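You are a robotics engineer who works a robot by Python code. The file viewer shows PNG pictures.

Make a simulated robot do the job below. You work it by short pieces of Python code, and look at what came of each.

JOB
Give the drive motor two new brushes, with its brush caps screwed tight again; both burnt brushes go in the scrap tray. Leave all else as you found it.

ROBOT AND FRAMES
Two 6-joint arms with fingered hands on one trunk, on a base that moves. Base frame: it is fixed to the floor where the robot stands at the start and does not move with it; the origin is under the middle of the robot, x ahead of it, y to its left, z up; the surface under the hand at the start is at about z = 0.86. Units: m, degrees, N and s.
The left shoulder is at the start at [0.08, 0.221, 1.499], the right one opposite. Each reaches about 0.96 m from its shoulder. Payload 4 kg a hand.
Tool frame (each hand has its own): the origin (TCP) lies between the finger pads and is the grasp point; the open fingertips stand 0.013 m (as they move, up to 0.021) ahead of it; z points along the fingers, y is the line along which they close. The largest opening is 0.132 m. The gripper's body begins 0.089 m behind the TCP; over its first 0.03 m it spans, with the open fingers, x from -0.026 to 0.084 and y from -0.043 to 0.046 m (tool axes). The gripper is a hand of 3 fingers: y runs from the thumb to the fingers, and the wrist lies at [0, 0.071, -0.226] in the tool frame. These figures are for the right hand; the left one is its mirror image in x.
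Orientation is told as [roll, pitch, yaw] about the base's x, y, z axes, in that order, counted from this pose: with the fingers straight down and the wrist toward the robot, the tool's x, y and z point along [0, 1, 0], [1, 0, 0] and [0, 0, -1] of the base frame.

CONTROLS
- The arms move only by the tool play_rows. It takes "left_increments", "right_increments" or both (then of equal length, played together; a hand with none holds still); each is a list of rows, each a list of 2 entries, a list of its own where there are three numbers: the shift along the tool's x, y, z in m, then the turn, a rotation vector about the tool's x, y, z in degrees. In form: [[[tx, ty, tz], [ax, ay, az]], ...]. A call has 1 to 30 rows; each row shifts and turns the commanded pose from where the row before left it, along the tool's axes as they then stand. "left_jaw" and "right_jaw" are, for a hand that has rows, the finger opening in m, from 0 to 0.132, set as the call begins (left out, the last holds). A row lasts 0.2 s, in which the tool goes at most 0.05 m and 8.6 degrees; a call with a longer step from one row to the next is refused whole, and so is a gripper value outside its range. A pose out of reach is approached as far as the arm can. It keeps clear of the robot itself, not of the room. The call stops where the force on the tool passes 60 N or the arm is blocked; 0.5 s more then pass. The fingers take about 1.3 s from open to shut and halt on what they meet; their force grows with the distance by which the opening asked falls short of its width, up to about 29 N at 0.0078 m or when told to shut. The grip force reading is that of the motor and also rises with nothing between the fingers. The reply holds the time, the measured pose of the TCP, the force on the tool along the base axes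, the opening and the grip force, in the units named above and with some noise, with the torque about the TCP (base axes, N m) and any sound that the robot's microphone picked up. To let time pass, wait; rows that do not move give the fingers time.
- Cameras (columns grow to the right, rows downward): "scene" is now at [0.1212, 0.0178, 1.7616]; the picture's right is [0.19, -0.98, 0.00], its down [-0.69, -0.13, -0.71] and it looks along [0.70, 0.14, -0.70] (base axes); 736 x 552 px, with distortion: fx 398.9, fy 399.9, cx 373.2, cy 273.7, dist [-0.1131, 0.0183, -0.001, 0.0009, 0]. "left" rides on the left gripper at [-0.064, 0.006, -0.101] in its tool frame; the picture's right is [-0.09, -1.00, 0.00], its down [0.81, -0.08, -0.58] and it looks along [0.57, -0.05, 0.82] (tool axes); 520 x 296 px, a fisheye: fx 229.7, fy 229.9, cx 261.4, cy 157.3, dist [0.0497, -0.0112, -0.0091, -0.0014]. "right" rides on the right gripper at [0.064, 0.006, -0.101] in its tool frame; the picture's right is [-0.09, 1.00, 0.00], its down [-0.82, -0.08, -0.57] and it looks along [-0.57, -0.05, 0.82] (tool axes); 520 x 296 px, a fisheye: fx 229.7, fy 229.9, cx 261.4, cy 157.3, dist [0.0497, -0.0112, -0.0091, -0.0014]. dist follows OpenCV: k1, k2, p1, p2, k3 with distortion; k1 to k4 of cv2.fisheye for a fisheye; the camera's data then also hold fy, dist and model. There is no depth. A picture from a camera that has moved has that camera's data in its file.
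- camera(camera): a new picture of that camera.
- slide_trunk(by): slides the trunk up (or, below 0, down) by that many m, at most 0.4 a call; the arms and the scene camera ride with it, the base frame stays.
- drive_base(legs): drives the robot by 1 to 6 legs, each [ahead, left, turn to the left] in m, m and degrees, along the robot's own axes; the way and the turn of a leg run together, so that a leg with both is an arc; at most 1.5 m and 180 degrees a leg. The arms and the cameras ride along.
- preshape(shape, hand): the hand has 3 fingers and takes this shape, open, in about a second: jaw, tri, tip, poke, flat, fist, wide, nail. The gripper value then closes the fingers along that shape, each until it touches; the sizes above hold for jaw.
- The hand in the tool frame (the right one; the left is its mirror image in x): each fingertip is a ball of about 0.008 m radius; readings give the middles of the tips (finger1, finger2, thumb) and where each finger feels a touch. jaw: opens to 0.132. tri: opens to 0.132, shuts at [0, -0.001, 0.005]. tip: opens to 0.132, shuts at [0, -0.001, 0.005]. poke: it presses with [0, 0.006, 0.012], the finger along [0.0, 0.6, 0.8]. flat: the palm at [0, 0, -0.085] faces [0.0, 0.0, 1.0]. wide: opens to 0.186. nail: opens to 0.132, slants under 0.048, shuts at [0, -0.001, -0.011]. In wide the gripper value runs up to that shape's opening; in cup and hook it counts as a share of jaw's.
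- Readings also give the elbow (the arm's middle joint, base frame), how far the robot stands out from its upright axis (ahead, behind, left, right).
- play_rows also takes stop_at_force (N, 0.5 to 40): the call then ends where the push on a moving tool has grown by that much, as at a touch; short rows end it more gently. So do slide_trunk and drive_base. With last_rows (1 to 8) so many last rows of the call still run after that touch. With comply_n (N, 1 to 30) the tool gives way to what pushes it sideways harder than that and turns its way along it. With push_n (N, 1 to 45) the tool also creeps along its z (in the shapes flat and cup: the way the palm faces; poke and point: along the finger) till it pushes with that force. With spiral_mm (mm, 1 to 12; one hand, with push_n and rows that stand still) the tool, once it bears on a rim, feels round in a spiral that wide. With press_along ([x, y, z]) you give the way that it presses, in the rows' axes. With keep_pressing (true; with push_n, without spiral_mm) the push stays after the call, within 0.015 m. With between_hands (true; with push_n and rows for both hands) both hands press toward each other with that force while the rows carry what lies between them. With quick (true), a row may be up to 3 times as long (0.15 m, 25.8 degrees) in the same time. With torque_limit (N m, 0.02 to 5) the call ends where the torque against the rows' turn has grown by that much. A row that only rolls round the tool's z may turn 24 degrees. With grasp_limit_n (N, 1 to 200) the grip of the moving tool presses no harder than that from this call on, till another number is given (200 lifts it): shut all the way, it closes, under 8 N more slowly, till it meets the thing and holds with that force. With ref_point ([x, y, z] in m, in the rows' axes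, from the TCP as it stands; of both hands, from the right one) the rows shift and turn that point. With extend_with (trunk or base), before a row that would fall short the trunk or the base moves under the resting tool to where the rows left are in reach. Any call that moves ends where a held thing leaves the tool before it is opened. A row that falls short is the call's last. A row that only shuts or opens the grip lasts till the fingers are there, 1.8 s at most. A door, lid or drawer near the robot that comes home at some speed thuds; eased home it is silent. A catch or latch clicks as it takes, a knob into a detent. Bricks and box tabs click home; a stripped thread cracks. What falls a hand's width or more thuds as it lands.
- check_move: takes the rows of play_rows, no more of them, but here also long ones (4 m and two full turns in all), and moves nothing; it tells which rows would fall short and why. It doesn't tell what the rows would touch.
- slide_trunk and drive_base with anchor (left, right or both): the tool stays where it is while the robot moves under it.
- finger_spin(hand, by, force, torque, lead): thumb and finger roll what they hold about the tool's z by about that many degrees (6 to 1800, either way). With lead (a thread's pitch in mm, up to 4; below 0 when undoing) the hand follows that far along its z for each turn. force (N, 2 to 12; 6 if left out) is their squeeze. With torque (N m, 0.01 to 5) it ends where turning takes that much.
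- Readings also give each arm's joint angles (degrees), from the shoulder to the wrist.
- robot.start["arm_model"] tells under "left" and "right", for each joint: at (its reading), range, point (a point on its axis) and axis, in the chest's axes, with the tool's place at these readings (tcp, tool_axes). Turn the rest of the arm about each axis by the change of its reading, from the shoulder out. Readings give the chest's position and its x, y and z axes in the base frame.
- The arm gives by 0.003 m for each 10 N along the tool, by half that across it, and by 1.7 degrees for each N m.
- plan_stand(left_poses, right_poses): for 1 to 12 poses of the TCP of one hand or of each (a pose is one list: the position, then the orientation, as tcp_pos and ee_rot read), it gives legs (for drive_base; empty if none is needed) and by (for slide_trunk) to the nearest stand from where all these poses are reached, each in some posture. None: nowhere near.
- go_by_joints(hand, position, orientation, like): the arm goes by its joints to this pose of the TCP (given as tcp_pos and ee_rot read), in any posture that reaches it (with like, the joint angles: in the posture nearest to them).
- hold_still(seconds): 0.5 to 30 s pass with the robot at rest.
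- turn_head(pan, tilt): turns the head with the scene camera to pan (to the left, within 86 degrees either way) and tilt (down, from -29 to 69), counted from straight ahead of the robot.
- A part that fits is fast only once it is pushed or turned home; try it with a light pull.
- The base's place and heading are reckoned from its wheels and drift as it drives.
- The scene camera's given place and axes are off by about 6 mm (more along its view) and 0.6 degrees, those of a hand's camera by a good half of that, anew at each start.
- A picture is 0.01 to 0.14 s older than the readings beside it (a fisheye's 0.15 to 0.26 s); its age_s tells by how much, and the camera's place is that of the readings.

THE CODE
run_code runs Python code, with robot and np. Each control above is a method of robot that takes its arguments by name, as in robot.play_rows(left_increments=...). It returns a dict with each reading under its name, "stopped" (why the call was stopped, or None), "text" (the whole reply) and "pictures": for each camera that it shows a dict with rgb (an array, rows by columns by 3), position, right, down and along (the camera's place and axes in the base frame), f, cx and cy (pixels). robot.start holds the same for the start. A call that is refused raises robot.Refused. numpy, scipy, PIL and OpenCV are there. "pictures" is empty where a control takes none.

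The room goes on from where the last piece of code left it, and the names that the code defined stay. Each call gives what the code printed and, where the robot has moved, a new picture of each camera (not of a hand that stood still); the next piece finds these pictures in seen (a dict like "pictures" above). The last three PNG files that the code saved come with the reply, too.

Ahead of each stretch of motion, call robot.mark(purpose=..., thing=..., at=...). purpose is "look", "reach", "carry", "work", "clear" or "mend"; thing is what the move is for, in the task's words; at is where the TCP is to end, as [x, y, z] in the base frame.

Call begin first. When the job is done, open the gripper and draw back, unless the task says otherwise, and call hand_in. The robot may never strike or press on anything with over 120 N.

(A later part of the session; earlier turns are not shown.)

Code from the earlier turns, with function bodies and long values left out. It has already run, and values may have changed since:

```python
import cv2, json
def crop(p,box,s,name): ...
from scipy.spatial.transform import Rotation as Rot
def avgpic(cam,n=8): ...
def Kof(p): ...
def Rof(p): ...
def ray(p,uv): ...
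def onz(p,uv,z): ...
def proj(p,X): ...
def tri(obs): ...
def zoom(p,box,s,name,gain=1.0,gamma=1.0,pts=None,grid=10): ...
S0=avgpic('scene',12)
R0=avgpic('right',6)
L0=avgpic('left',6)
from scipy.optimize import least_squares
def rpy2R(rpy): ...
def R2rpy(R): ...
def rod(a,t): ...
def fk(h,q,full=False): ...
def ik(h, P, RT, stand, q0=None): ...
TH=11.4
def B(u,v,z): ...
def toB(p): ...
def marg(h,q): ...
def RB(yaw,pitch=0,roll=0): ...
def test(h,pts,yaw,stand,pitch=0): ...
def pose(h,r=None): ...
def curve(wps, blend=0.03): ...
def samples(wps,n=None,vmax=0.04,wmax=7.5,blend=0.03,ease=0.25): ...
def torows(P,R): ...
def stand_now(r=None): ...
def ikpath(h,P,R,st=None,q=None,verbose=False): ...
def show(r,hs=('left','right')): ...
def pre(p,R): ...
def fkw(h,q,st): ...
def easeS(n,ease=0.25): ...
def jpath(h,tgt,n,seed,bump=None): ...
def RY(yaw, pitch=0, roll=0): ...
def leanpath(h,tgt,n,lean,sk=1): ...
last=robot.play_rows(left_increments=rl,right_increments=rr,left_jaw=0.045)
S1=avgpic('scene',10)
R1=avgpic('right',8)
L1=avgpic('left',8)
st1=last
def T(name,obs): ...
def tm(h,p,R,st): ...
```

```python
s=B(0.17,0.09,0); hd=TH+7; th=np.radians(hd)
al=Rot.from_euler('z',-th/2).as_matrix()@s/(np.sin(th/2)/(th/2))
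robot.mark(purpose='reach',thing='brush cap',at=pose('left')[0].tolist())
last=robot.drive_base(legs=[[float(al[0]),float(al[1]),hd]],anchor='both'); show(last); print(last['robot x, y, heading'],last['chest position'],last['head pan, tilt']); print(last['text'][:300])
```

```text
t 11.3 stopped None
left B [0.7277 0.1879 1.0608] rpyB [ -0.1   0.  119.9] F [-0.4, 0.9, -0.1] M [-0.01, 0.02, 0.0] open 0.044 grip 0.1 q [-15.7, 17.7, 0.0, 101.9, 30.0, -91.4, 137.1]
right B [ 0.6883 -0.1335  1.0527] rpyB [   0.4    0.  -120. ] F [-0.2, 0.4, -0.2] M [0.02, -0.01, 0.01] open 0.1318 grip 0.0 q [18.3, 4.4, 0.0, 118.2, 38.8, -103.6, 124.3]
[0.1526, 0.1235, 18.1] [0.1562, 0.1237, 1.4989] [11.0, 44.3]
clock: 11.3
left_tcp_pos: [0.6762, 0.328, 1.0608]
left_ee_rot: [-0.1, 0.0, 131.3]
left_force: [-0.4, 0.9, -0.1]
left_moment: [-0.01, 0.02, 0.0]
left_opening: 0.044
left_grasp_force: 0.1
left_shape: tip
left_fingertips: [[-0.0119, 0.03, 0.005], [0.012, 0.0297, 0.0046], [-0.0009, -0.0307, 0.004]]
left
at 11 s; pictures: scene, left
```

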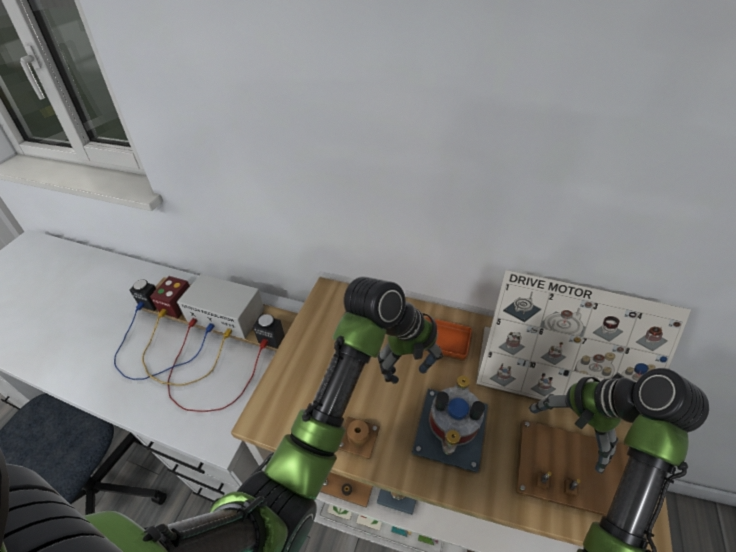

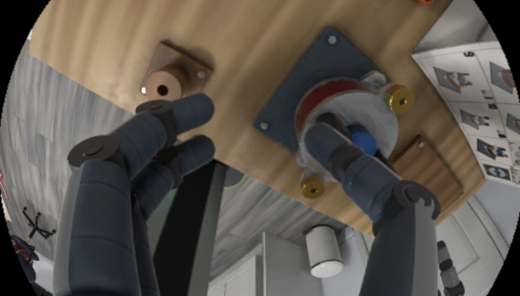

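```python
S2=avgpic('scene',10); R2=avgpic('right',8); L2=avgpic('left',8); st2=last
def ballpts(p,c,r,n=40):
    d=c-p['position'];L=np.linalg.norm(d);d/=L;a=np.cross(d,[0.3,0.1,1]);a/=np.linalg.norm(a);b=np.cross(d,a)
    t=np.linspace(0,2*np.pi,n,endpoint=False); rr=r/np.sqrt(1-(r/L)**2)
    return proj(p,c+rr*(np.outer(np.cos(t),a)+np.outer(np.sin(t),b)))
def tipsw(h,r=None):
    r=r or last; P,R=pose(h,r); return P+np.array(r[h+'_fingertips'])@R.T
def ring(c,r,n=40):
    t=np.linspace(0,2*np.pi,n,endpoint=False); return np.array(c)+r*np.c_[np.cos(t),np.sin(t),0*t]
zoom(L2,(150,70,420,215),5,'a.png',1.8,0.7,pts=np.vstack([ballpts(L2,c,0.008) for c in tipsw('left')]))
zoom(R2,(40,40,450,230),3,'b.png',1.8,0.7,pts=np.vstack([ballpts(R2,c,0.008) for c in tipsw('right')]),grid=20)
zoom(S2,(405,365,500,480),10,'c.png',1.5,0.8)
```

```text
at 11 s; pictures: a.png, b.png, c.png
```

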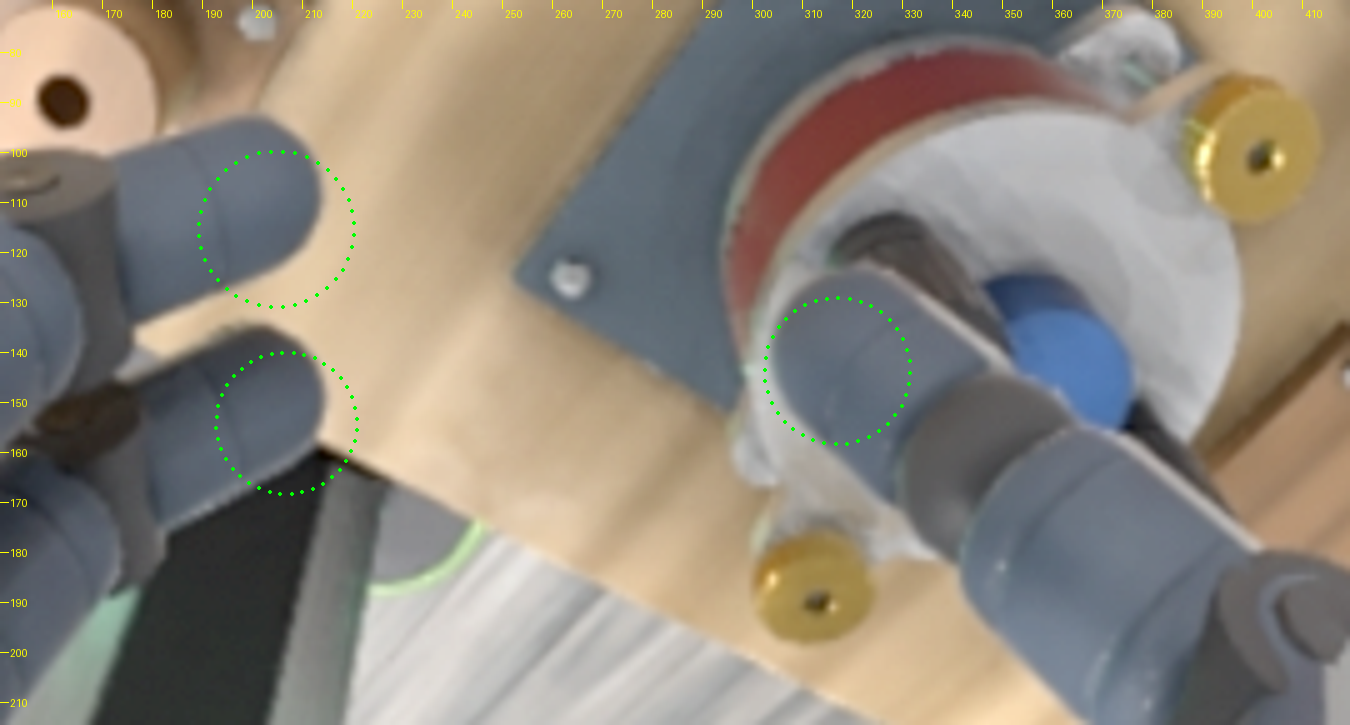

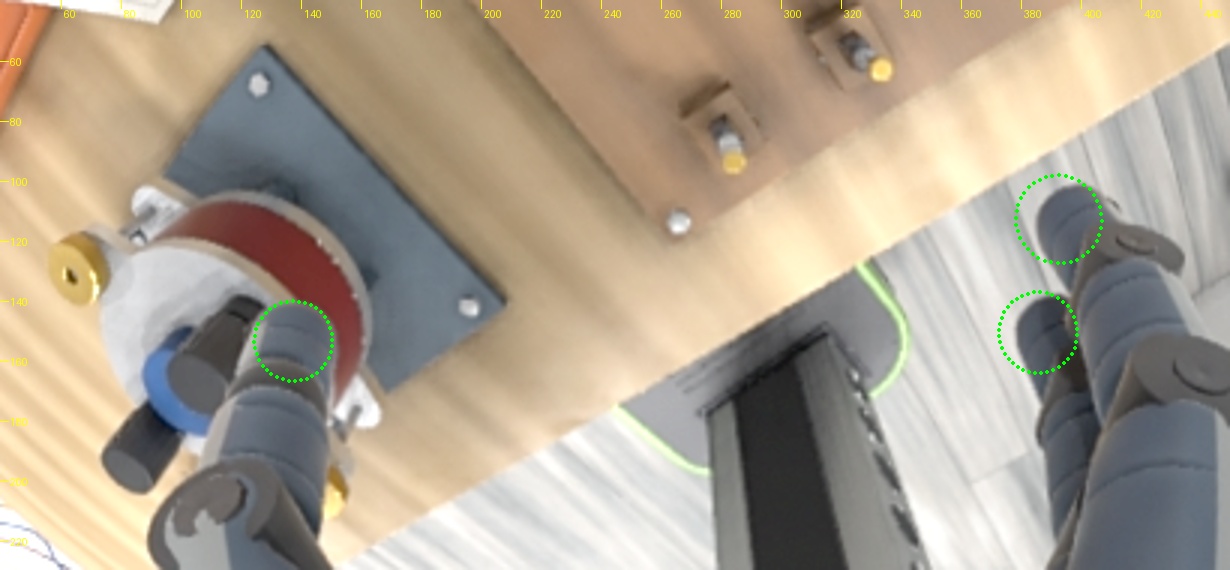

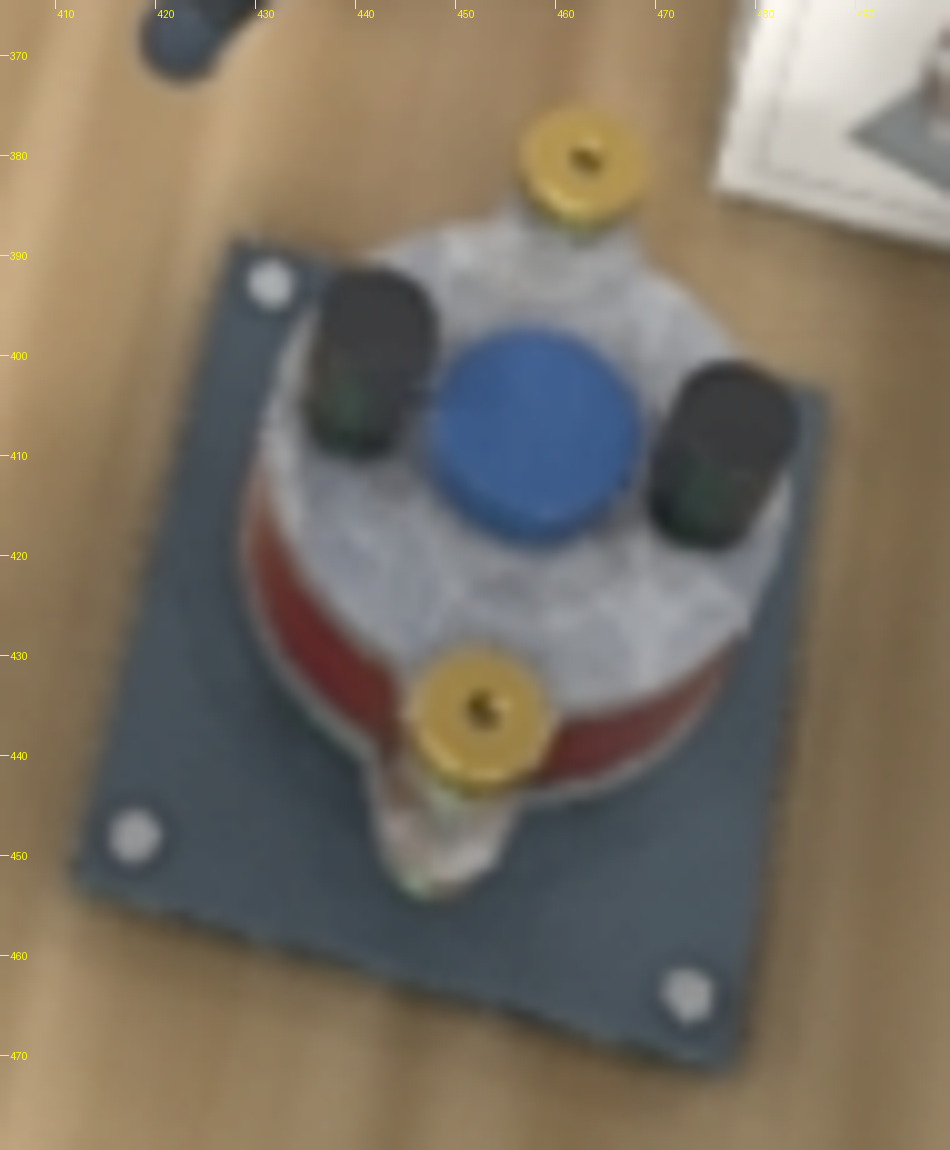

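```python
PICS={}  # name:(pic,cam,epoch)
for n,p,c,e in [('S0',S0,'scene',0),('R0',R0,'right',0),('L0',L0,'left',0),('R1',R1,'right',0),('L1',L1,'left',0),('S2',S2,'scene',1),('R2',R2,'right',1),('L2',L2,'left',1)]: PICS[n]=(p,c,e)
def blob(p,uv,r,kind):
    a=p['rgb'].astype(float); 
    f={'screw':a.min(2) if True else 0,'gold':(a[...,0]+a[...,1])/2-a[...,2]+0.5*(a[...,1]),'dark':-a.mean(2)}[kind]
    s=4;u,v=uv
    for it in range(3):
        g=np.arange(-r*1.7,r*1.7+.01,1/s);X,Y=np.meshgrid(u+g,v+g);F=cv2.remap(f.astype(np.float32),X.astype(np.float32),Y.astype(np.float32),cv2.INTER_CUBIC,borderMode=cv2.BORDER_REPLICATE)
        D=np.hypot(X-u,Y-v);bg=np.median(F[(D>r*1.35)&(D<r*1.7)]);fg=np.percentile(F[D<r*0.7],35)
        m=(F>(bg+fg)/2)&(D<r*1.35); u,v=X[m].mean(),Y[m].mean()
    return (round(u,2),round(v,2))
OBS=[]
def ob(pn,name,uv,r=None,kind=None,sig=0.4):
    if kind: 
        n=blob(PICS[pn][0],uv,r,kind)
        if np.hypot(n[0]-uv[0],n[1]-uv[1])>1.5: print('moved',pn,name,uv,n)
        uv=n
    OBS.append((pn,name,np.array(uv,float),sig))
for n,uv in dict(sFL=(316.6,377.2),sFR=(366,376.8),sBR=(366,331),bBL=(405.6,335.4),bFL=(409.3,383.6),bFR=(504,382)).items(): ob('S0',n,uv,2.1,'screw',0.3)
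for n,uv in dict(sFL=(418,448),sFR=(473.3,463.8),sBL=(431.5,393),bBL=(526,424),bFL=(523,487)).items(): ob('S2',n,uv,2.5,'screw',0.3)
for n,uv in dict(sBR=(126.5,66.7),sFR=(197.2,141.2),bBL=(191,19),bFL=(268,113),bFR=(420,19)).items(): ob('R1',n,uv,3.8,'screw')
for n,uv in dict(sBR=(125.7,67.7),sFR=(196,142),bBL=(190,20),bFL=(265.7,113.5),bFR=(419,20)).items(): ob('R2',n,uv,3.8,'screw')
ob('R0','bFR',(290,149),4.5,'screw')
for n,uv in dict(sFL=(264.8,126.3),sBL=(333.5,40.5),bBL=(421.3,145.5),wBR=(203,74)).items(): ob('L1',n,uv,3.8 if n!='bBL' else 2.5,'screw')
for n,uv in dict(sFL=(263.5,125),sBL=(332.5,39.5),bBL=(420.3,144.5),wBR=(201,73.5)).items(): ob('L2',n,uv,3.8 if n!='bBL' else 2.5,'screw')
ob('L0','wBR',(443,6),6,'screw',1.0); ob('S0','wBR',(276,371.5),2.1,'screw',0.3); ob('S2','wBR',(375,428),2.4,'screw',0.3)
ob('L0','wH',(489,66),9,'dark',0.6);ob('L1','wH',(163,91),5,'dark');ob('L2','wH',(162,90),5,'dark');ob('S0','wH',(259.5,375),2.3,'dark');ob('S2','wH',(357,431),2.6,'dark')
ob('S0','b1',(426.3,364.3));ob('S0','b2',(450.6,364));ob('R1','b1',(286.3,92.3));ob('R1','b2',(335.4,61.4));ob('R0','b2',(281.6,5.8));ob('R2','b1',(284,93.3),4,'gold');ob('R2','b2',(333.4,62.6),4,'gold')
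ob('S0','nR',(341.4,310));ob('S0','nF',(339,353.5));ob('S2','nR',(463,380.3));ob('S2','nF',(452.6,435.5))
ob('R1','nR',(63.3,131));ob('L1','nR',(403.3,102.3));ob('L1','nF',(313.7,190.7));ob('L2','nR',(402,101));ob('L2','nF',(312.8,189.7));ob('R2','nR',(63,131.5),sig=0.7)
ob('S0','capL',(324.3,325.3),sig=.6);ob('S0','capR',(355.5,324.8),sig=.6);ob('R1','capL',(83,196.5),sig=.6);ob('R1','capR',(107,167.3),sig=.8);ob('S2','capL',(442,396.8),sig=.6);ob('S2','capR',(478,406.2),sig=.6)
ob('S0','blue',(340.2,330),sig=.6);ob('S2','blue',(458.2,406.5),sig=.6);ob('R1','blue',(102,169.5),sig=1.5)
TIPOBS=[('L2',tipsw('left')[0],(198,108)),('L2',tipsw('left')[1],(200,148)),('L2',tipsw('left')[2],(318,138)),
        ('R2',tipsw('right')[0],(399,114)),('R2',tipsw('right')[1],(391,150)),('R2',tipsw('right')[2],(137,154))]
CAMS=['scene','left','right']; CAL={c:np.zeros(6) for c in CAMS}; PT={}
def cal(p,c,x=None):
    x=CAL[c] if x is None else x; R=Rof(p); q=dict(p); q['position']=p['position']+R@x[:3]; R2_=R@Rot.from_rotvec(x[3:6]).as_matrix()
    if len(x)>6: q['position']=q['position']+x[6:9]; R2_=Rot.from_rotvec(x[9:12]).as_matrix()@R2_
    q['right'],q['down'],q['along']=R2_.T; return q
EXTRA=[]
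def BA(verbose=True,tipsig=3.0):
    global PADJ,DRIFT
    names=sorted({o[1] for o in OBS}); pn=list(PICS)
    for n in names:
        if n not in PT: PT[n]=tri([(PICS[o[0]][0],o[2]) for o in OBS if o[1]==n])[0]
    x0=np.r_[np.zeros(21+6*len(pn)),np.concatenate([PT[n] for n in names])]; off=21+6*len(pn)
    def f(x):
        pc={k:cal(PICS[k][0],0,np.r_[x[6*CAMS.index(PICS[k][1]):][:6],x[21+6*i:27+6*i]]) for i,k in enumerate(pn)}
        Rd=Rot.from_euler('z',x[20]).as_matrix(); r=[]
        X={n:x[off+3*i:off+3*i+3] for i,n in enumerate(names)}
        for k in pn:
            oo=[o for o in OBS if o[0]==k]
            if not oo: continue
            W=np.array([X[o[1]] for o in oo])
            if PICS[k][2]==0: W=W@Rd.T+[x[18],x[19],0]
            r.append(((proj(pc[k],W)-np.array([o[2] for o in oo]))/np.array([[o[3]] for o in oo])).ravel())
        for t in TIPOBS: r.append((proj(cal(PICS[t[0]][0],0,x[6*CAMS.index(PICS[t[0]][1]):][:6]),t[1])[0]-t[2])/(t[3] if len(t)>3 else tipsig))
        r.append(x[:6]/np.r_[.004,.004,.007,[np.radians(.4)]*3]); r.append(x[6:18]/np.tile(np.r_[.0025,.0025,.004,[np.radians(.25)]*3],2))
        r.append(x[18:21]/[.01,.01,.02]); r.append(x[21:off]/np.tile(np.r_[[.0003]*3,[np.radians(.06)]*3],len(pn)))
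        for e in EXTRA: r.append(np.atleast_1d(e(X)))
        return np.concatenate(r)
    s=least_squares(f,x0,loss='soft_l1',f_scale=1.5,x_scale=0.001,max_nfev=30); x=s.x
    for i,c in enumerate(CAMS): CAL[c]=x[6*i:6*i+6]
    cov=np.linalg.inv(s.jac.T@s.jac); sd=np.sqrt(np.diag(cov))
    for i,n in enumerate(names): PT[n]=x[off+3*i:off+3*i+3]
    if verbose:
        for c in CAMS: print(c,(CAL[c][:3]*1000).round(1),np.degrees(CAL[c][3:]).round(2))
        print('drift',x[18:21],'rms',np.sqrt(np.mean(s.fun**2)))
        for i,n in enumerate(names): print(n,toB(PT[n]),(sd[off+3*i:off+3*i+3]*1000).round(1))
        j=0
        for k in pn:
            for o in [o for o in OBS if o[0]==k]:
                if np.abs(s.fun[j:j+2]).max()>2.5: print('res',k,o[1],(s.fun[j:j+2]*o[3]).round(1))
                j+=2
        print('tips',s.fun[j:j+2*len(TIPOBS)].round(1))
BA()
```

```text
moved L0 wBR (443, 6) (np.float64(443.66), np.float64(4.02))
scene [1.7 1.2 4.3] [ 0.03  0.02 -0.39]
left [ 2.1  2.5 10.4] [-0.23  0.09  0.26]
right [-1.8 -0.   3.5] [ 0.09  0.11 -0.13]
drift [-0.0033 -0.003   0.002 ] rms 0.42036068751045585
b1 [ 0.6618 -0.1424  0.9228] [0.7 0.6 1.8]
b2 [ 0.6623 -0.202   0.9224] [0.7 0.5 1.7]
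bBL [ 0.786  -0.1009  0.8761] [0.7 0.6 1.6]
bFL [ 0.636  -0.1024  0.8755] [0.7 0.6 1.6]
bFR [ 0.6386 -0.3424  0.8745] [0.8 1.1 1.9]
blue [0.7306 0.0689 0.9696] [1.4 1.1 2.2]
capL [0.7284 0.1068 0.993 ] [1.  1.1 1.6]
capR [0.7299 0.0307 0.9927] [0.9 1.  1.6]
nF [0.6625 0.0684 0.9691] [0.7 0.8 1.5]
nR [0.7965 0.0694 0.969 ] [0.7 0.7 1.2]
sBL [0.8005 0.1318 0.8722] [0.8 0.7 2.3]
sBR [0.8019 0.007  0.8723] [0.9 1.  1.9]
sFL [0.6557 0.1303 0.8727] [0.7 0.7 1.8]
sFR [0.6577 0.0056 0.8716] [0.8 0.7 1.5]
wBR [0.6722 0.2376 0.8734] [0.7 0.7 2. ]
wH [0.6416 0.2676 0.9042] [0.9 0.7 1.9]
tips [-1.  -0.8 -0.7  0.1 -0.2 -0.6 -0.3 -0.5 -0.1  0.3 -0.2 -0.3]
at 11 s; pictures: none, as the robot has not moved
```

```python
def go(h,wps,jaw=None,n=None,check=True,still=0,**kw):
    sk={k:kw.pop(k) for k in ('vmax','wmax','blend','ease') if k in kw}
    global last
    P,R=samples([pose(h)]+wps,n=n,**sk); rows=torows(P,R)+[[[0,0,0],[0,0,0]]]*still
    if check:
        t=robot.check_move(**{h+'_increments':rows})['text']
        if 'every row is in reach' not in t: print(t); print(ikpath(h,P,R)); return None
    a={h+'_increments':rows}
    if jaw is not None: a[h+'_jaw']=jaw
    last=robot.play_rows(**a,**kw); show(last,(h,)); return last
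capL=PT['capL'].copy(); RL_=RY(100)
tgt=capL-RL_[:,1]*0.0015; tgt[2]=1.012
robot.mark(purpose='reach',thing='brush cap',at=[tgt[0],tgt[1],0.985])
go('left',[(tgt+[0,0.015,0.035],RY(104)),(tgt,RL_)],jaw=0.04,vmax=0.025)
L3=avgpic('left',6); R3=avgpic('right',6); S3=avgpic('scene',6); st3=last
pc=cal(L3,'left')
zoom(L3,(160,50,400,230),5,'a.png',1.8,0.7,pts=np.vstack([ballpts(pc,c,0.008) for c in tipsw('left')]+[proj(pc,ring(PT['capL'],0.012)),proj(pc,ring(PT['blue'],0.021,60))]))
pc=cal(R3,'right')
zoom(R3,(30,100,170,240),7,'b.png',1.8,0.7,pts=np.vstack([ballpts(pc,c,0.008,20) for c in tipsw('left')]+[proj(pc,ring(PT['capL'],0.012,20)),proj(pc,ring(PT['capR'],0.012,20)),proj(pc,ring(PT['blue'],0.021,30))]))
```

```text
t 13.6 stopped None
left B [0.7283 0.1072 1.0122] rpyB [ -0.   -0.3 100.3] F [0.3, -0.1, 0.0] M [0.03, 0.03, 0.0] open 0.0403 grip 0.0 q [-23.4, 21.3, 0.0, 88.0, 34.8, -88.8, 122.5]
at 14 s; pictures: scene, left, a.png, b.png
```

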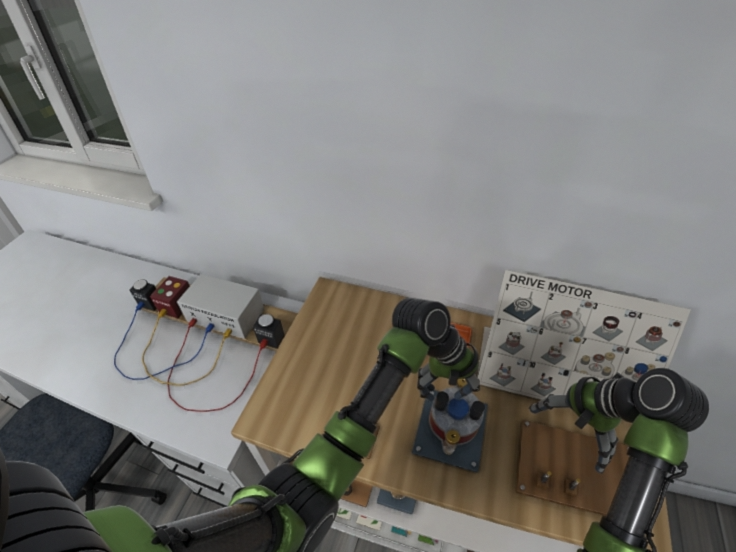

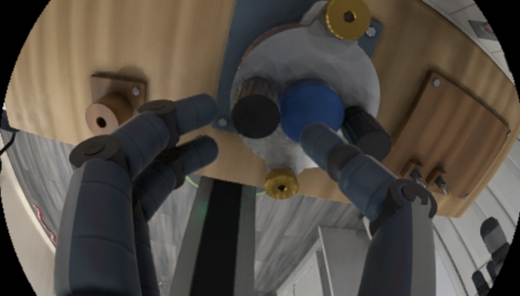

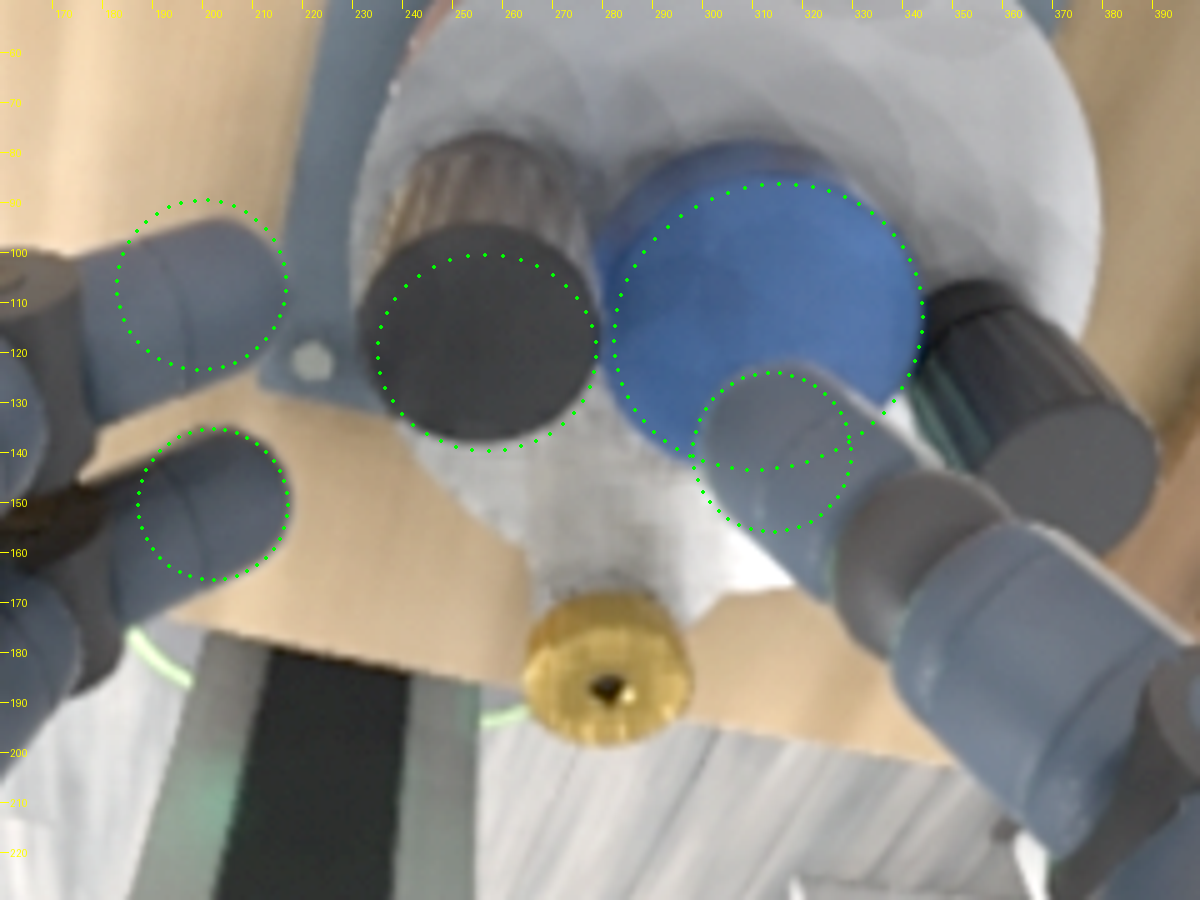

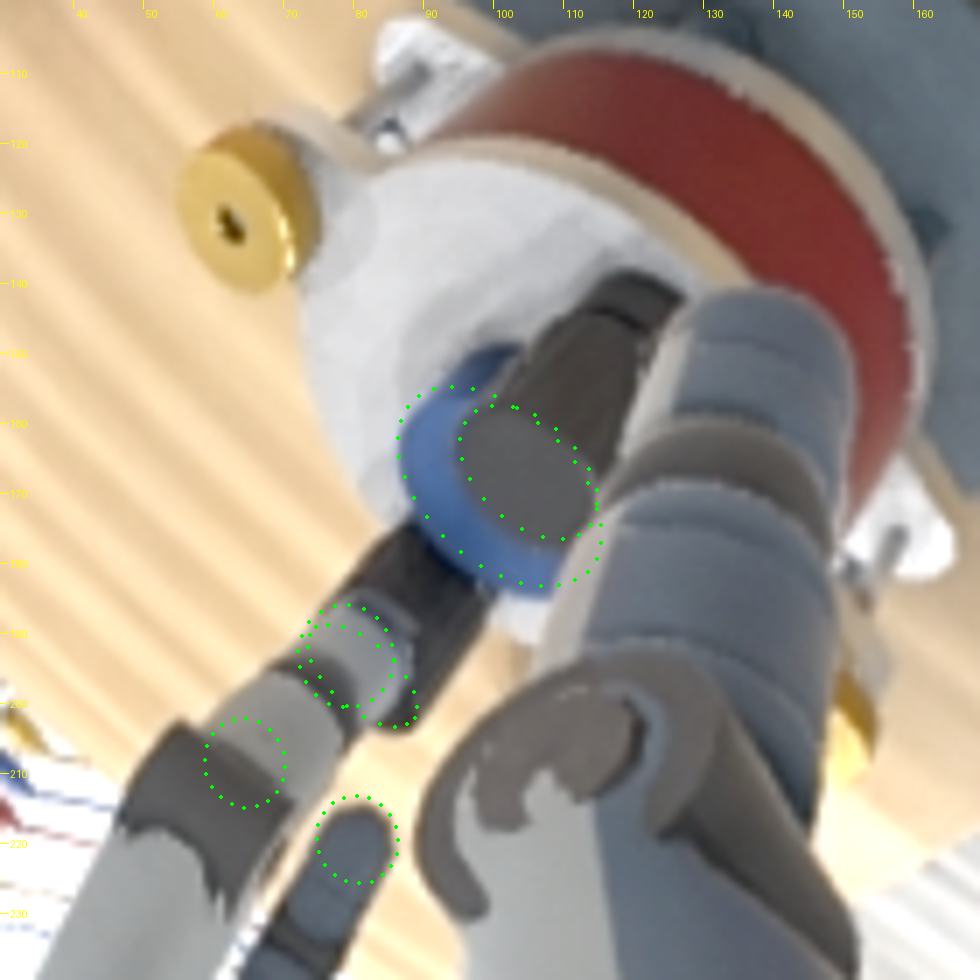

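```python
PICS['L3']=(L3,'left',1)
ob('L3','capL',(255.5,116.2),sig=.5);ob('L3','blue',(312,114.5),sig=.8);ob('L3','capR',(373,146),sig=1);ob('L3','nF',(281,187.3));ob('L3','sFL',(222,121.7),4,'screw')
ob('L3','nR',(349.5,17),5,'dark',0.7);ob('L3','bBL',(436,82),3,'screw');ob('L3','wH',(101,121.5),4,'dark',0.7)
BA()
pc=cal(L3,'left')
zoom(L3,(200,0,460,200),5,'a.png',1.8,0.7,pts=np.vstack([proj(pc,ring(PT['capL'],0.013)),proj(pc,ring(PT['capR'],0.013)),proj(pc,ring(PT['capR']-[0,0,0.03],0.013)),proj(pc,ring(PT['blue'],0.021,60))]+[proj(pc,PT[k]) for k in PT]))
```

```text
scene [2.8 0.6 5. ] [-0.01 -0.04 -0.33]
left [ 2.8  3.2 10.8] [-0.02  0.02  0.12]
right [-1.8 -0.1  4. ] [ 0.19  0.03 -0.1 ]
drift [-0.0038 -0.0034  0.002 ] rms 0.5189139729219504
b1 [ 0.6624 -0.142   0.9221] [0.7 0.6 1.7]
b2 [ 0.6628 -0.2017  0.9218] [0.6 0.5 1.6]
bBL [ 0.7871 -0.1004  0.8741] [0.7 0.6 1.5]
bFL [ 0.6367 -0.1019  0.8746] [0.7 0.6 1.5]
bFR [ 0.639  -0.3419  0.8739] [0.8 1.  1.9]
blue [0.7309 0.0694 0.9694] [0.7 0.8 1.5]
capL [0.7296 0.107  0.9921] [0.7 0.6 1.3]
capR [0.7309 0.031  0.9919] [0.7 0.8 1.3]
nF [0.6634 0.0688 0.9685] [0.7 0.7 1.3]
nR [0.7971 0.0699 0.9684] [0.6 0.6 1.2]
sBL [0.8013 0.1324 0.8714] [0.7 0.7 2.2]
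sBR [0.803  0.0075 0.8712] [0.8 1.  1.9]
sFL [0.6568 0.1309 0.8714] [0.7 0.6 1.6]
sFR [0.6585 0.0061 0.8707] [0.7 0.6 1.5]
wBR [0.6728 0.2381 0.8731] [0.7 0.7 1.8]
wH [0.6422 0.268  0.9042] [0.8 0.7 1.7]
tips [-1.4 -1.1 -1.1 -0.1 -0.5 -0.7 -0.  -0.4  0.1  0.4 -0.2 -0.1]
at 14 s; pictures: a.png
```

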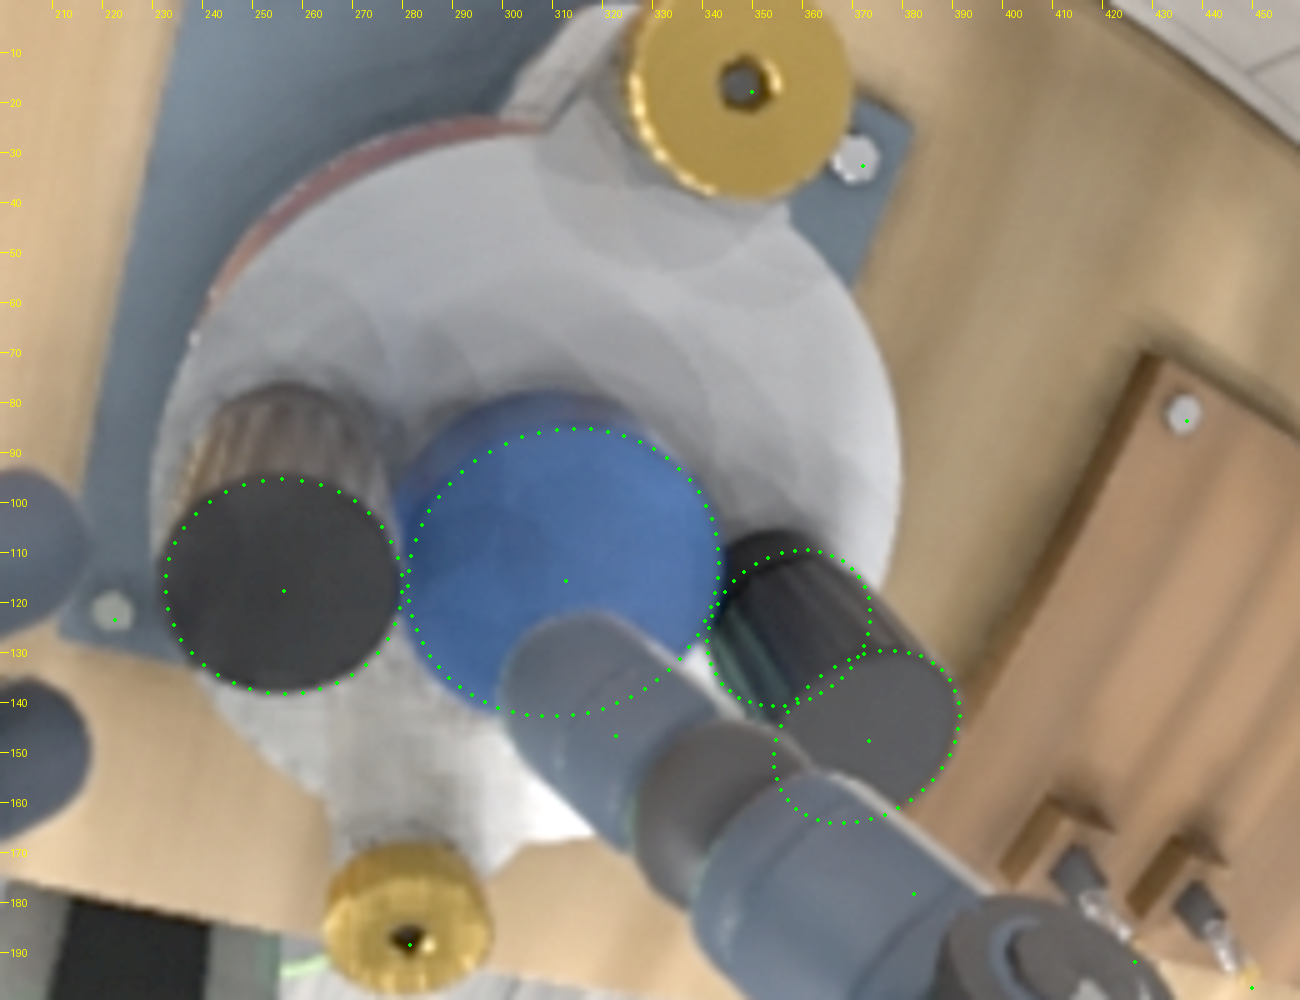

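```python
capL=PT['capL'].copy(); tgt=capL-RL_[:,1]*0.0015; tgt[2]=0.9865
go('left',[(tgt,RL_)],vmax=0.012,stop_at_force=8)
if last['stopped'] is None:
    last=robot.play_rows(left_increments=[[[0,0,0],[0,0,0]]]*3,left_jaw=0.0,grasp_limit_n=12); print(last['text'])
```

```text
t 15.1 stopped None
left B [0.7306 0.1049 0.9869] rpyB [-0.1  0.2 99.8] F [-0.4, -0.5, -0.3] M [-0.01, 0.02, 0.04] open 0.0403 grip 0.0 q [-23.4, 20.9, 0.0, 84.1, 35.5, -85.4, 119.7]
clock: 16.9
left_tcp_pos: [0.6955, 0.2473, 0.9865]
left_ee_rot: [-0.1, 0.2, 111.2]
left_force: [1.0, 1.1, -0.1]
left_mean force: [0.19, 0.32, 0.19]
left_moment: [0.03, 0.03, -0.02]
left_opening: 0.0196
left_grasp_force: 11.5
left_shape: tip
left_fingertips: [[-0.0124, 0.0196, 0.0055], [0.0121, 0.019, 0.0051], [-0.0006, -0.0157, 0.0037]]
left_touch: [[-0.0073, 0.0146, 0.004], [0.0093, 0.0132, 0.0048], [0.0002, -0.0084, 0.0043]]
left_joint angles: [-23.4, 20.9, 0.0, 84.1, 35.4, -85.4, 119.6]
left_elbow: [0.3283, 0.344, 1.1599]
right_tcp_pos: [0.7012, 0.005, 1.0526]
right_ee_rot: [0.3, 0.1, -108.6]
right_force: [-0.4, -0.2, 0.0]
right_mean force: [-0.2, 0.24, 0.05]
right_moment: [0.01, 0.0, 0.04]
right_opening: 0.1318
right_grasp_force: 0.1
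right_shape: jaw
right_fingertips: [[0.0122, 0.0736, 0.005], [-0.0124, 0.0742, 0.0048], [-0.0004, -0.0741, 0.0041]]
right_joint angles: [18.3, 4.5, 0.0, 118.2, 38.8, -103.6, 124.4]
right_elbow: [0.3622, -0.0615, 1.1286]
left joints allow a turn about the tool's z of: [50.0, -50.0]
trunk travel left (down, up): [-0.751, 0.089]
robot x, y, heading: [0.1525, 0.1234, 18.1]
stands out: [0.643, 0.29, 0.314, 0.398]
chest position: [0.1562, 0.1234, 1.4989]
chest axes: [[0.9498, 0.3128, -0.0025], [-0.3128, 0.9498, 0.0008], [0.0026, 0.0001, 1.0]]
head pan, tilt: [11.0, 44.3]
at 17 s; pictures: scene, left
```

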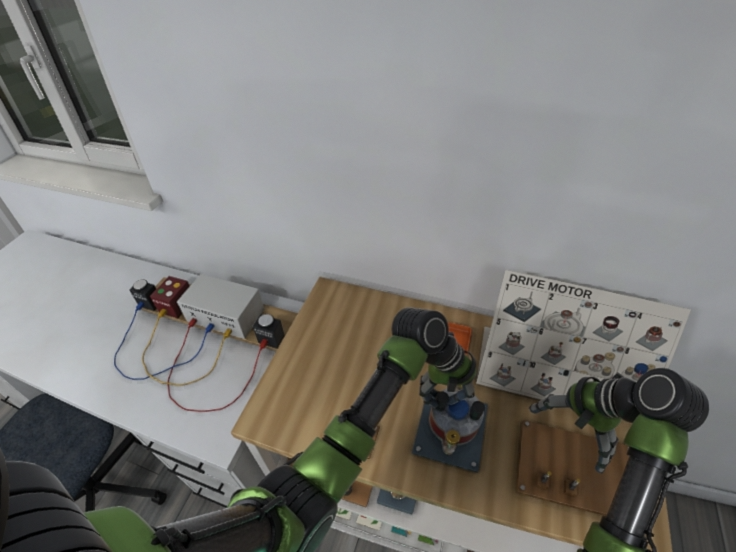

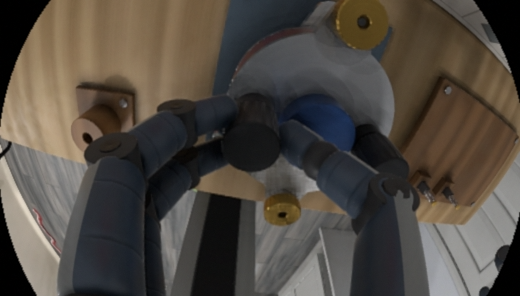

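```python
L4=avgpic('left',4); st4=last
robot.mark(purpose='work',thing='brush cap',at=pose('left')[0].tolist())
last=robot.play_rows(left_increments=[[[0.0003,0.0025,0],[0,0,0]],[[0,0,0],[0,0,0]]],grasp_limit_n=200); show(last,('left',)); print(last['left_fingertips'],last.get('left_touch'))
last=robot.finger_spin(hand='left',by=-180,force=12,lead=-1.5); print(last['text'])
```

```text
t 17.6 stopped None
left B [0.7307 0.1058 0.9858] rpyB [ 0.   0.2 99.7] F [2.6, -4.4, 0.5] M [0.05, -0.01, -0.02] open 0.0194 grip 29.8 q [-23.2, 20.7, 0.0, 84.4, 35.6, -85.5, 119.4]
[[-0.0121, 0.0167, 0.0043], [0.0124, 0.0175, 0.0045], [-0.0002, -0.0145, 0.0023]] [[-0.0085, 0.0145, 0.0043], [0.0089, 0.0144, 0.005], [-0.0003, -0.0099, 0.0031]]
clock: 65.2
left_tcp_pos: [0.6935, 0.2497, 0.986]
left_ee_rot: [0.2, -0.3, 111.2]
left_force: [-1.0, -0.3, 0.2]
left_mean force: [0.28, -0.16, -0.37]
left_moment: [0.02, 0.02, -0.02]
left_opening: 0.029
left_grasp_force: 0.1
left_shape: tip
left_fingertips: [[-0.0116, 0.0222, 0.0049], [0.012, 0.0221, 0.0041], [0.0003, -0.0228, 0.004]]
left_joint angles: [-23.4, 20.7, 0.0, 84.5, 34.9, -85.8, 120.0]
left_elbow: [0.3261, 0.3436, 1.1595]
right_tcp_pos: [0.6991, 0.0073, 1.0522]
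right_ee_rot: [0.3, 0.1, -108.6]
right_force: [1.0, -0.2, -0.4]
right_mean force: [-0.02, -0.13, 0.15]
right_moment: [0.03, 0.0, 0.01]
right_opening: 0.1318
right_grasp_force: 0.1
right_shape: jaw
right_fingertips: [[0.0122, 0.0736, 0.005], [-0.0124, 0.0742, 0.0048], [-0.0004, -0.0741, 0.0041]]
right_joint angles: [18.3, 4.5, 0.0, 118.2, 38.8, -103.6, 124.4]
right_elbow: [0.3631, -0.0619, 1.1276]
trunk travel left (down, up): [-0.751, 0.089]
robot x, y, heading: [0.1525, 0.1234, 18.1]
stands out: [0.642, 0.29, 0.314, 0.398]
chest position: [0.1553, 0.1247, 1.4976]
chest axes: [[0.9498, 0.3128, -0.0024], [-0.3128, 0.9498, 0.0008], [0.0025, 0.0, 1.0]]
head pan, tilt: [11.0, 44.3]
fingers rolled: -180.0
strokes: 5
at 65 s; pictures: scene, left
```

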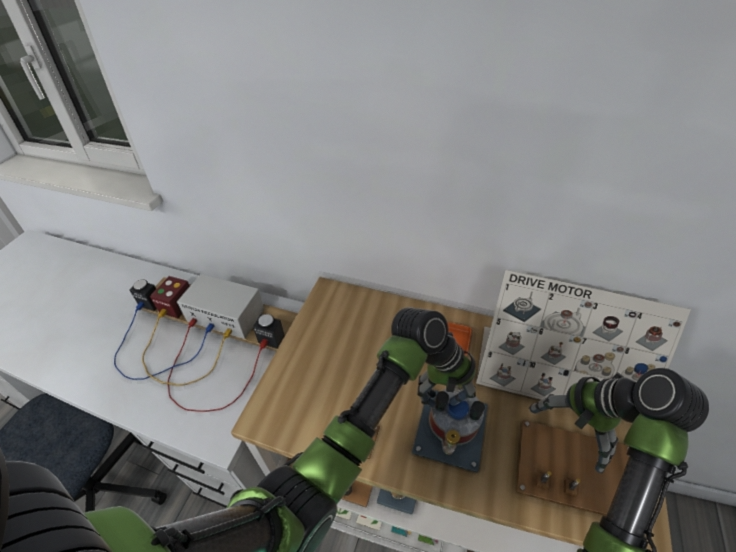

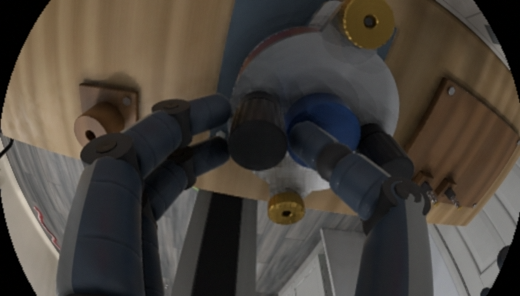

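```python
L5=avgpic('left',6); R5=avgpic('right',6); st5=last
for nm,p in (('R2',R2),('R3',R3),('R5',R5)):
    print(nm,p['position'],[blob(p,uv,3.8,'screw') for uv in [(125.7,67.7),(196,142),(265.7,113.5)]], proj(cal(p,'right'),[PT['sBR'],PT['sFR'],PT['bFL']]).round(1).tolist())
for i in range(5):
    r=robot.camera(camera='right'); print(r.get('right_tcp_pos'),r.get('chest position'),r['pictures']['right']['position'])
print(r.keys())
for nm,p in (('a.png',L4),('b.png',L5)):
    pc=cal(p,'left')
    zoom(p,(200,70,400,235),6,nm,2.0,0.7,pts=np.vstack([proj(pc,ring(PT['capL'],0.013)),proj(pc,ring(PT['capR'],0.013)),proj(pc,ring(PT['blue'],0.021,60))]+[proj(pc,PT[k]) for k in PT]))
```

```text
R2 [ 0.7578 -0.0213  1.1537] [(np.float64(125.64), np.float64(67.88)), (np.float64(196.03), np.float64(142.2)), (np.float64(266.15), np.float64(114.17))] [[125.3, 67.3], [195.6, 141.9], [265.7, 113.8]]
R3 [ 0.7579 -0.0214  1.1535] [(np.float64(125.32), np.float64(67.97)), (np.float64(195.42), np.float64(142.34)), (np.float64(265.15), np.float64(114.24))] [[125.0, 67.4], [195.4, 142.0], [265.5, 113.9]]
R5 [ 0.7579 -0.0214  1.1535] [(np.float64(125.37), np.float64(67.89)), (np.float64(195.47), np.float64(142.39)), (np.float64(265.17), np.float64(114.25))] [[125.0, 67.4], [195.4, 142.0], [265.5, 113.9]]
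None None [ 0.7579 -0.0214  1.1535]
None None [ 0.7579 -0.0214  1.1535]
None None [ 0.7579 -0.0214  1.1535]
None None [ 0.7579 -0.0214  1.1535]
None None [ 0.7579 -0.0214  1.1535]
dict_keys(['stopped', 'text', 'taken', 'pictures'])
at 65 s; pictures: a.png, b.png
```

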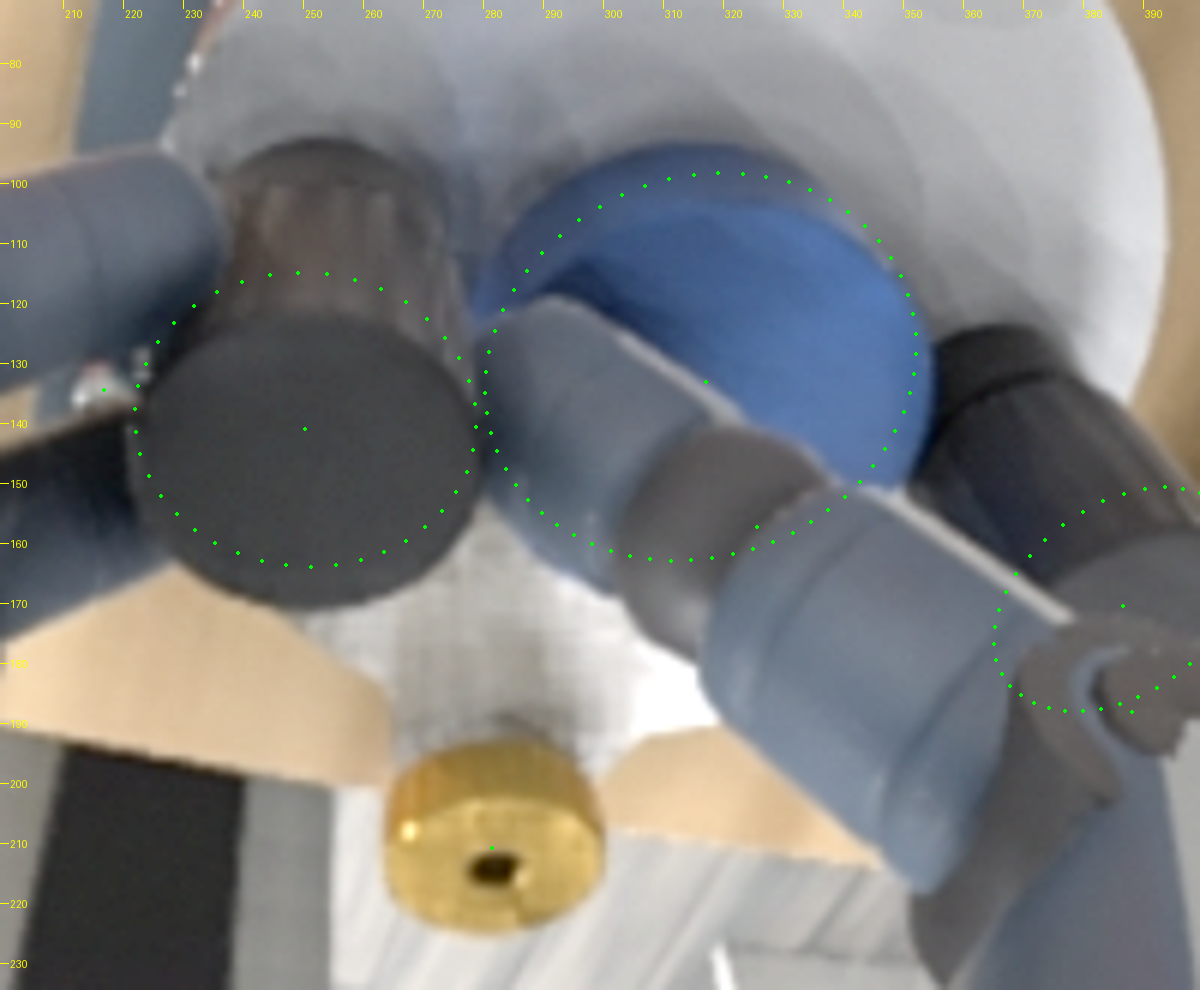

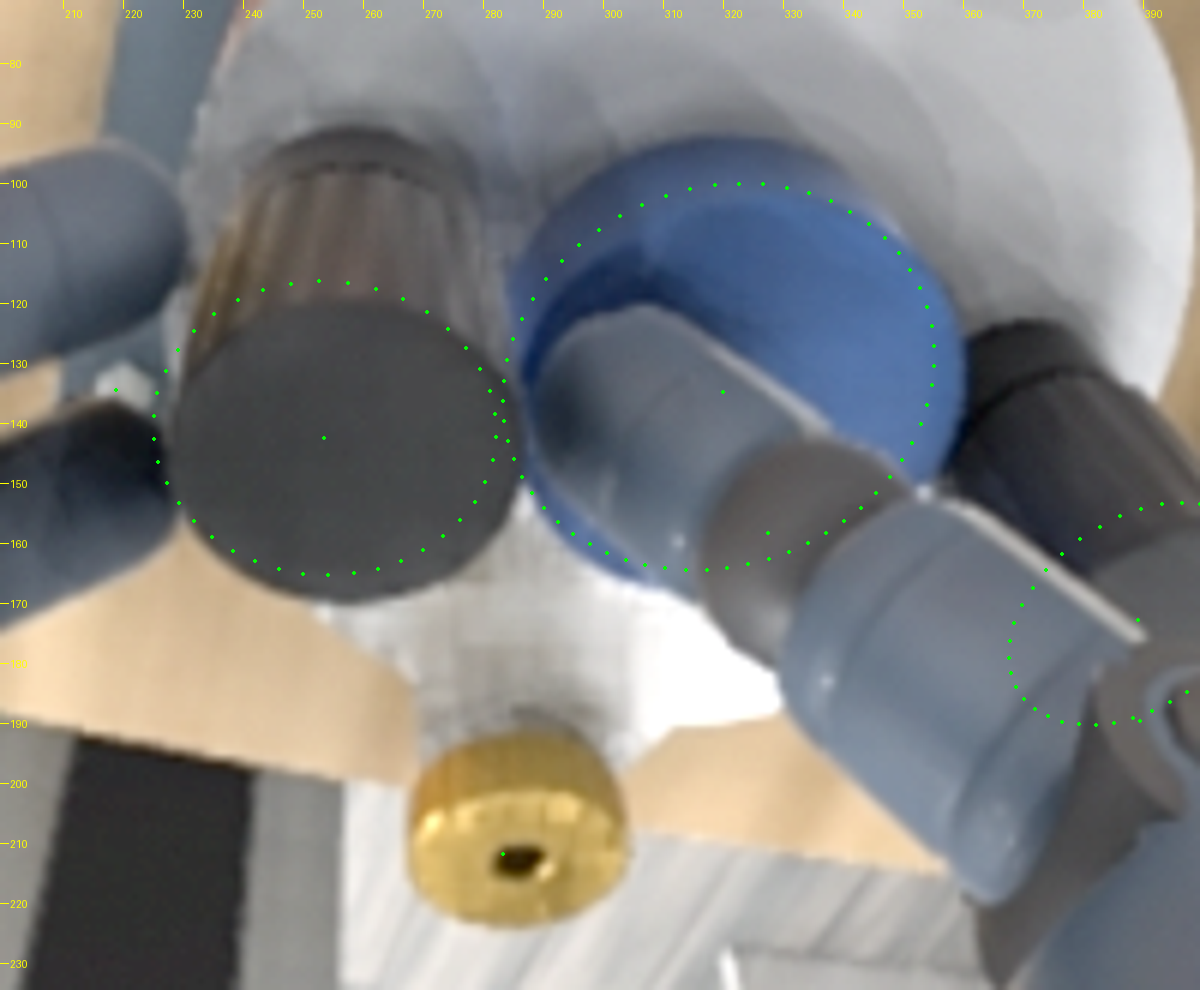

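```python
for h,lst in (('left',[(L0,robot.start),(L1,st1),(L2,st2),(L3,st3),(L4,st4),(L5,st5)]),('right',[(R0,robot.start),(R1,st1),(R2,st2),(R3,st3),(R5,st5)])):
    for p,r in lst:
        P,R=pose(h,r); Rc=R.T@Rof(p)
        q=np.array(r[h+'_joint angles']); pf,rf=fk(h,q); Ca=np.array(r['chest axes']).T; pf=np.array(r['chest position'])+Ca@pf; rf=Ca@rf
        print(h,R.T@(p['position']-P),Rot.from_matrix(Rc).as_rotvec(degrees=True).round(2),' fk-read',((pf-P)*1000).round(1),' cam in fk tool',rf.T@(p['position']-pf),Rot.from_matrix(rf.T@Rof(p)).as_rotvec(degrees=True).round(2))
```

```text
left [-0.0651  0.0054 -0.1008] [-26.37  29.09 -92.06]  fk-read [-3.5 -0.6  2.7]  cam in fk tool [-0.0651  0.0075 -0.0967] [-26.26  29.24 -91.96]
left [-0.0628  0.0064 -0.1011] [-26.8   29.09 -92.02]  fk-read [-4.1 -0.5  2.9]  cam in fk tool [-0.066   0.0041 -0.0982] [-26.73  29.06 -92.02]
left [-0.0627  0.0056 -0.1013] [-26.49  29.11 -91.97]  fk-read [-4.2 -3.8  3.8]  cam in fk tool [-0.0689  0.0056 -0.0971] [-26.79  29.28 -91.95]
left [-0.0637  0.0053 -0.1014] [-26.5   29.03 -91.94]  fk-read [-3.3 -3.5  3.5]  cam in fk tool [-0.0684  0.0073 -0.0976] [-26.75  29.2  -91.96]
left [-0.0621  0.0055 -0.1022] [-26.64  29.02 -91.9 ]  fk-read [-3.4 -3.4  2.9]  cam in fk tool [-0.0668  0.0078 -0.0991] [-26.67  29.23 -91.91]
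left [-0.0631  0.0045 -0.1023] [-26.44  28.99 -92.19]  fk-read [-4.6 -2.4  2.1]  cam in fk tool [-0.0688  0.0051 -0.0998] [-26.62  29.3  -91.95]
right [ 0.0631  0.0052 -0.1013] [-26.44 -29.06  91.97]  fk-read [-3.7  0.1  3.2]  cam in fk tool [ 0.0632  0.0095 -0.0979] [-26.3  -29.37  91.92]
right [ 0.0651  0.0078 -0.1004] [-26.38 -29.    92.08]  fk-read [-4.  -1.   3.2]  cam in fk tool [ 0.0689  0.0056 -0.097 ] [-26.57 -29.11  92.16]
right [ 0.0629  0.007  -0.1006] [-26.35 -29.19  92.  ]  fk-read [-5.  -1.9  2.5]  cam in fk tool [ 0.0671  0.0032 -0.098 ] [-26.56 -29.05  92.09]
right [ 0.0628  0.0067 -0.1006] [-26.39 -29.02  92.04]  fk-read [-4.6 -2.   3.3]  cam in fk tool [ 0.0668  0.003  -0.097 ] [-26.67 -29.    92.01]
right [ 0.0654  0.0083 -0.101 ] [-26.39 -29.02  92.05]  fk-read [-3.3 -2.9  2.4]  cam in fk tool [ 0.0679  0.0041 -0.0984] [-26.67 -29.    92.01]
at 65 s; pictures: none, as the robot has not moved
```

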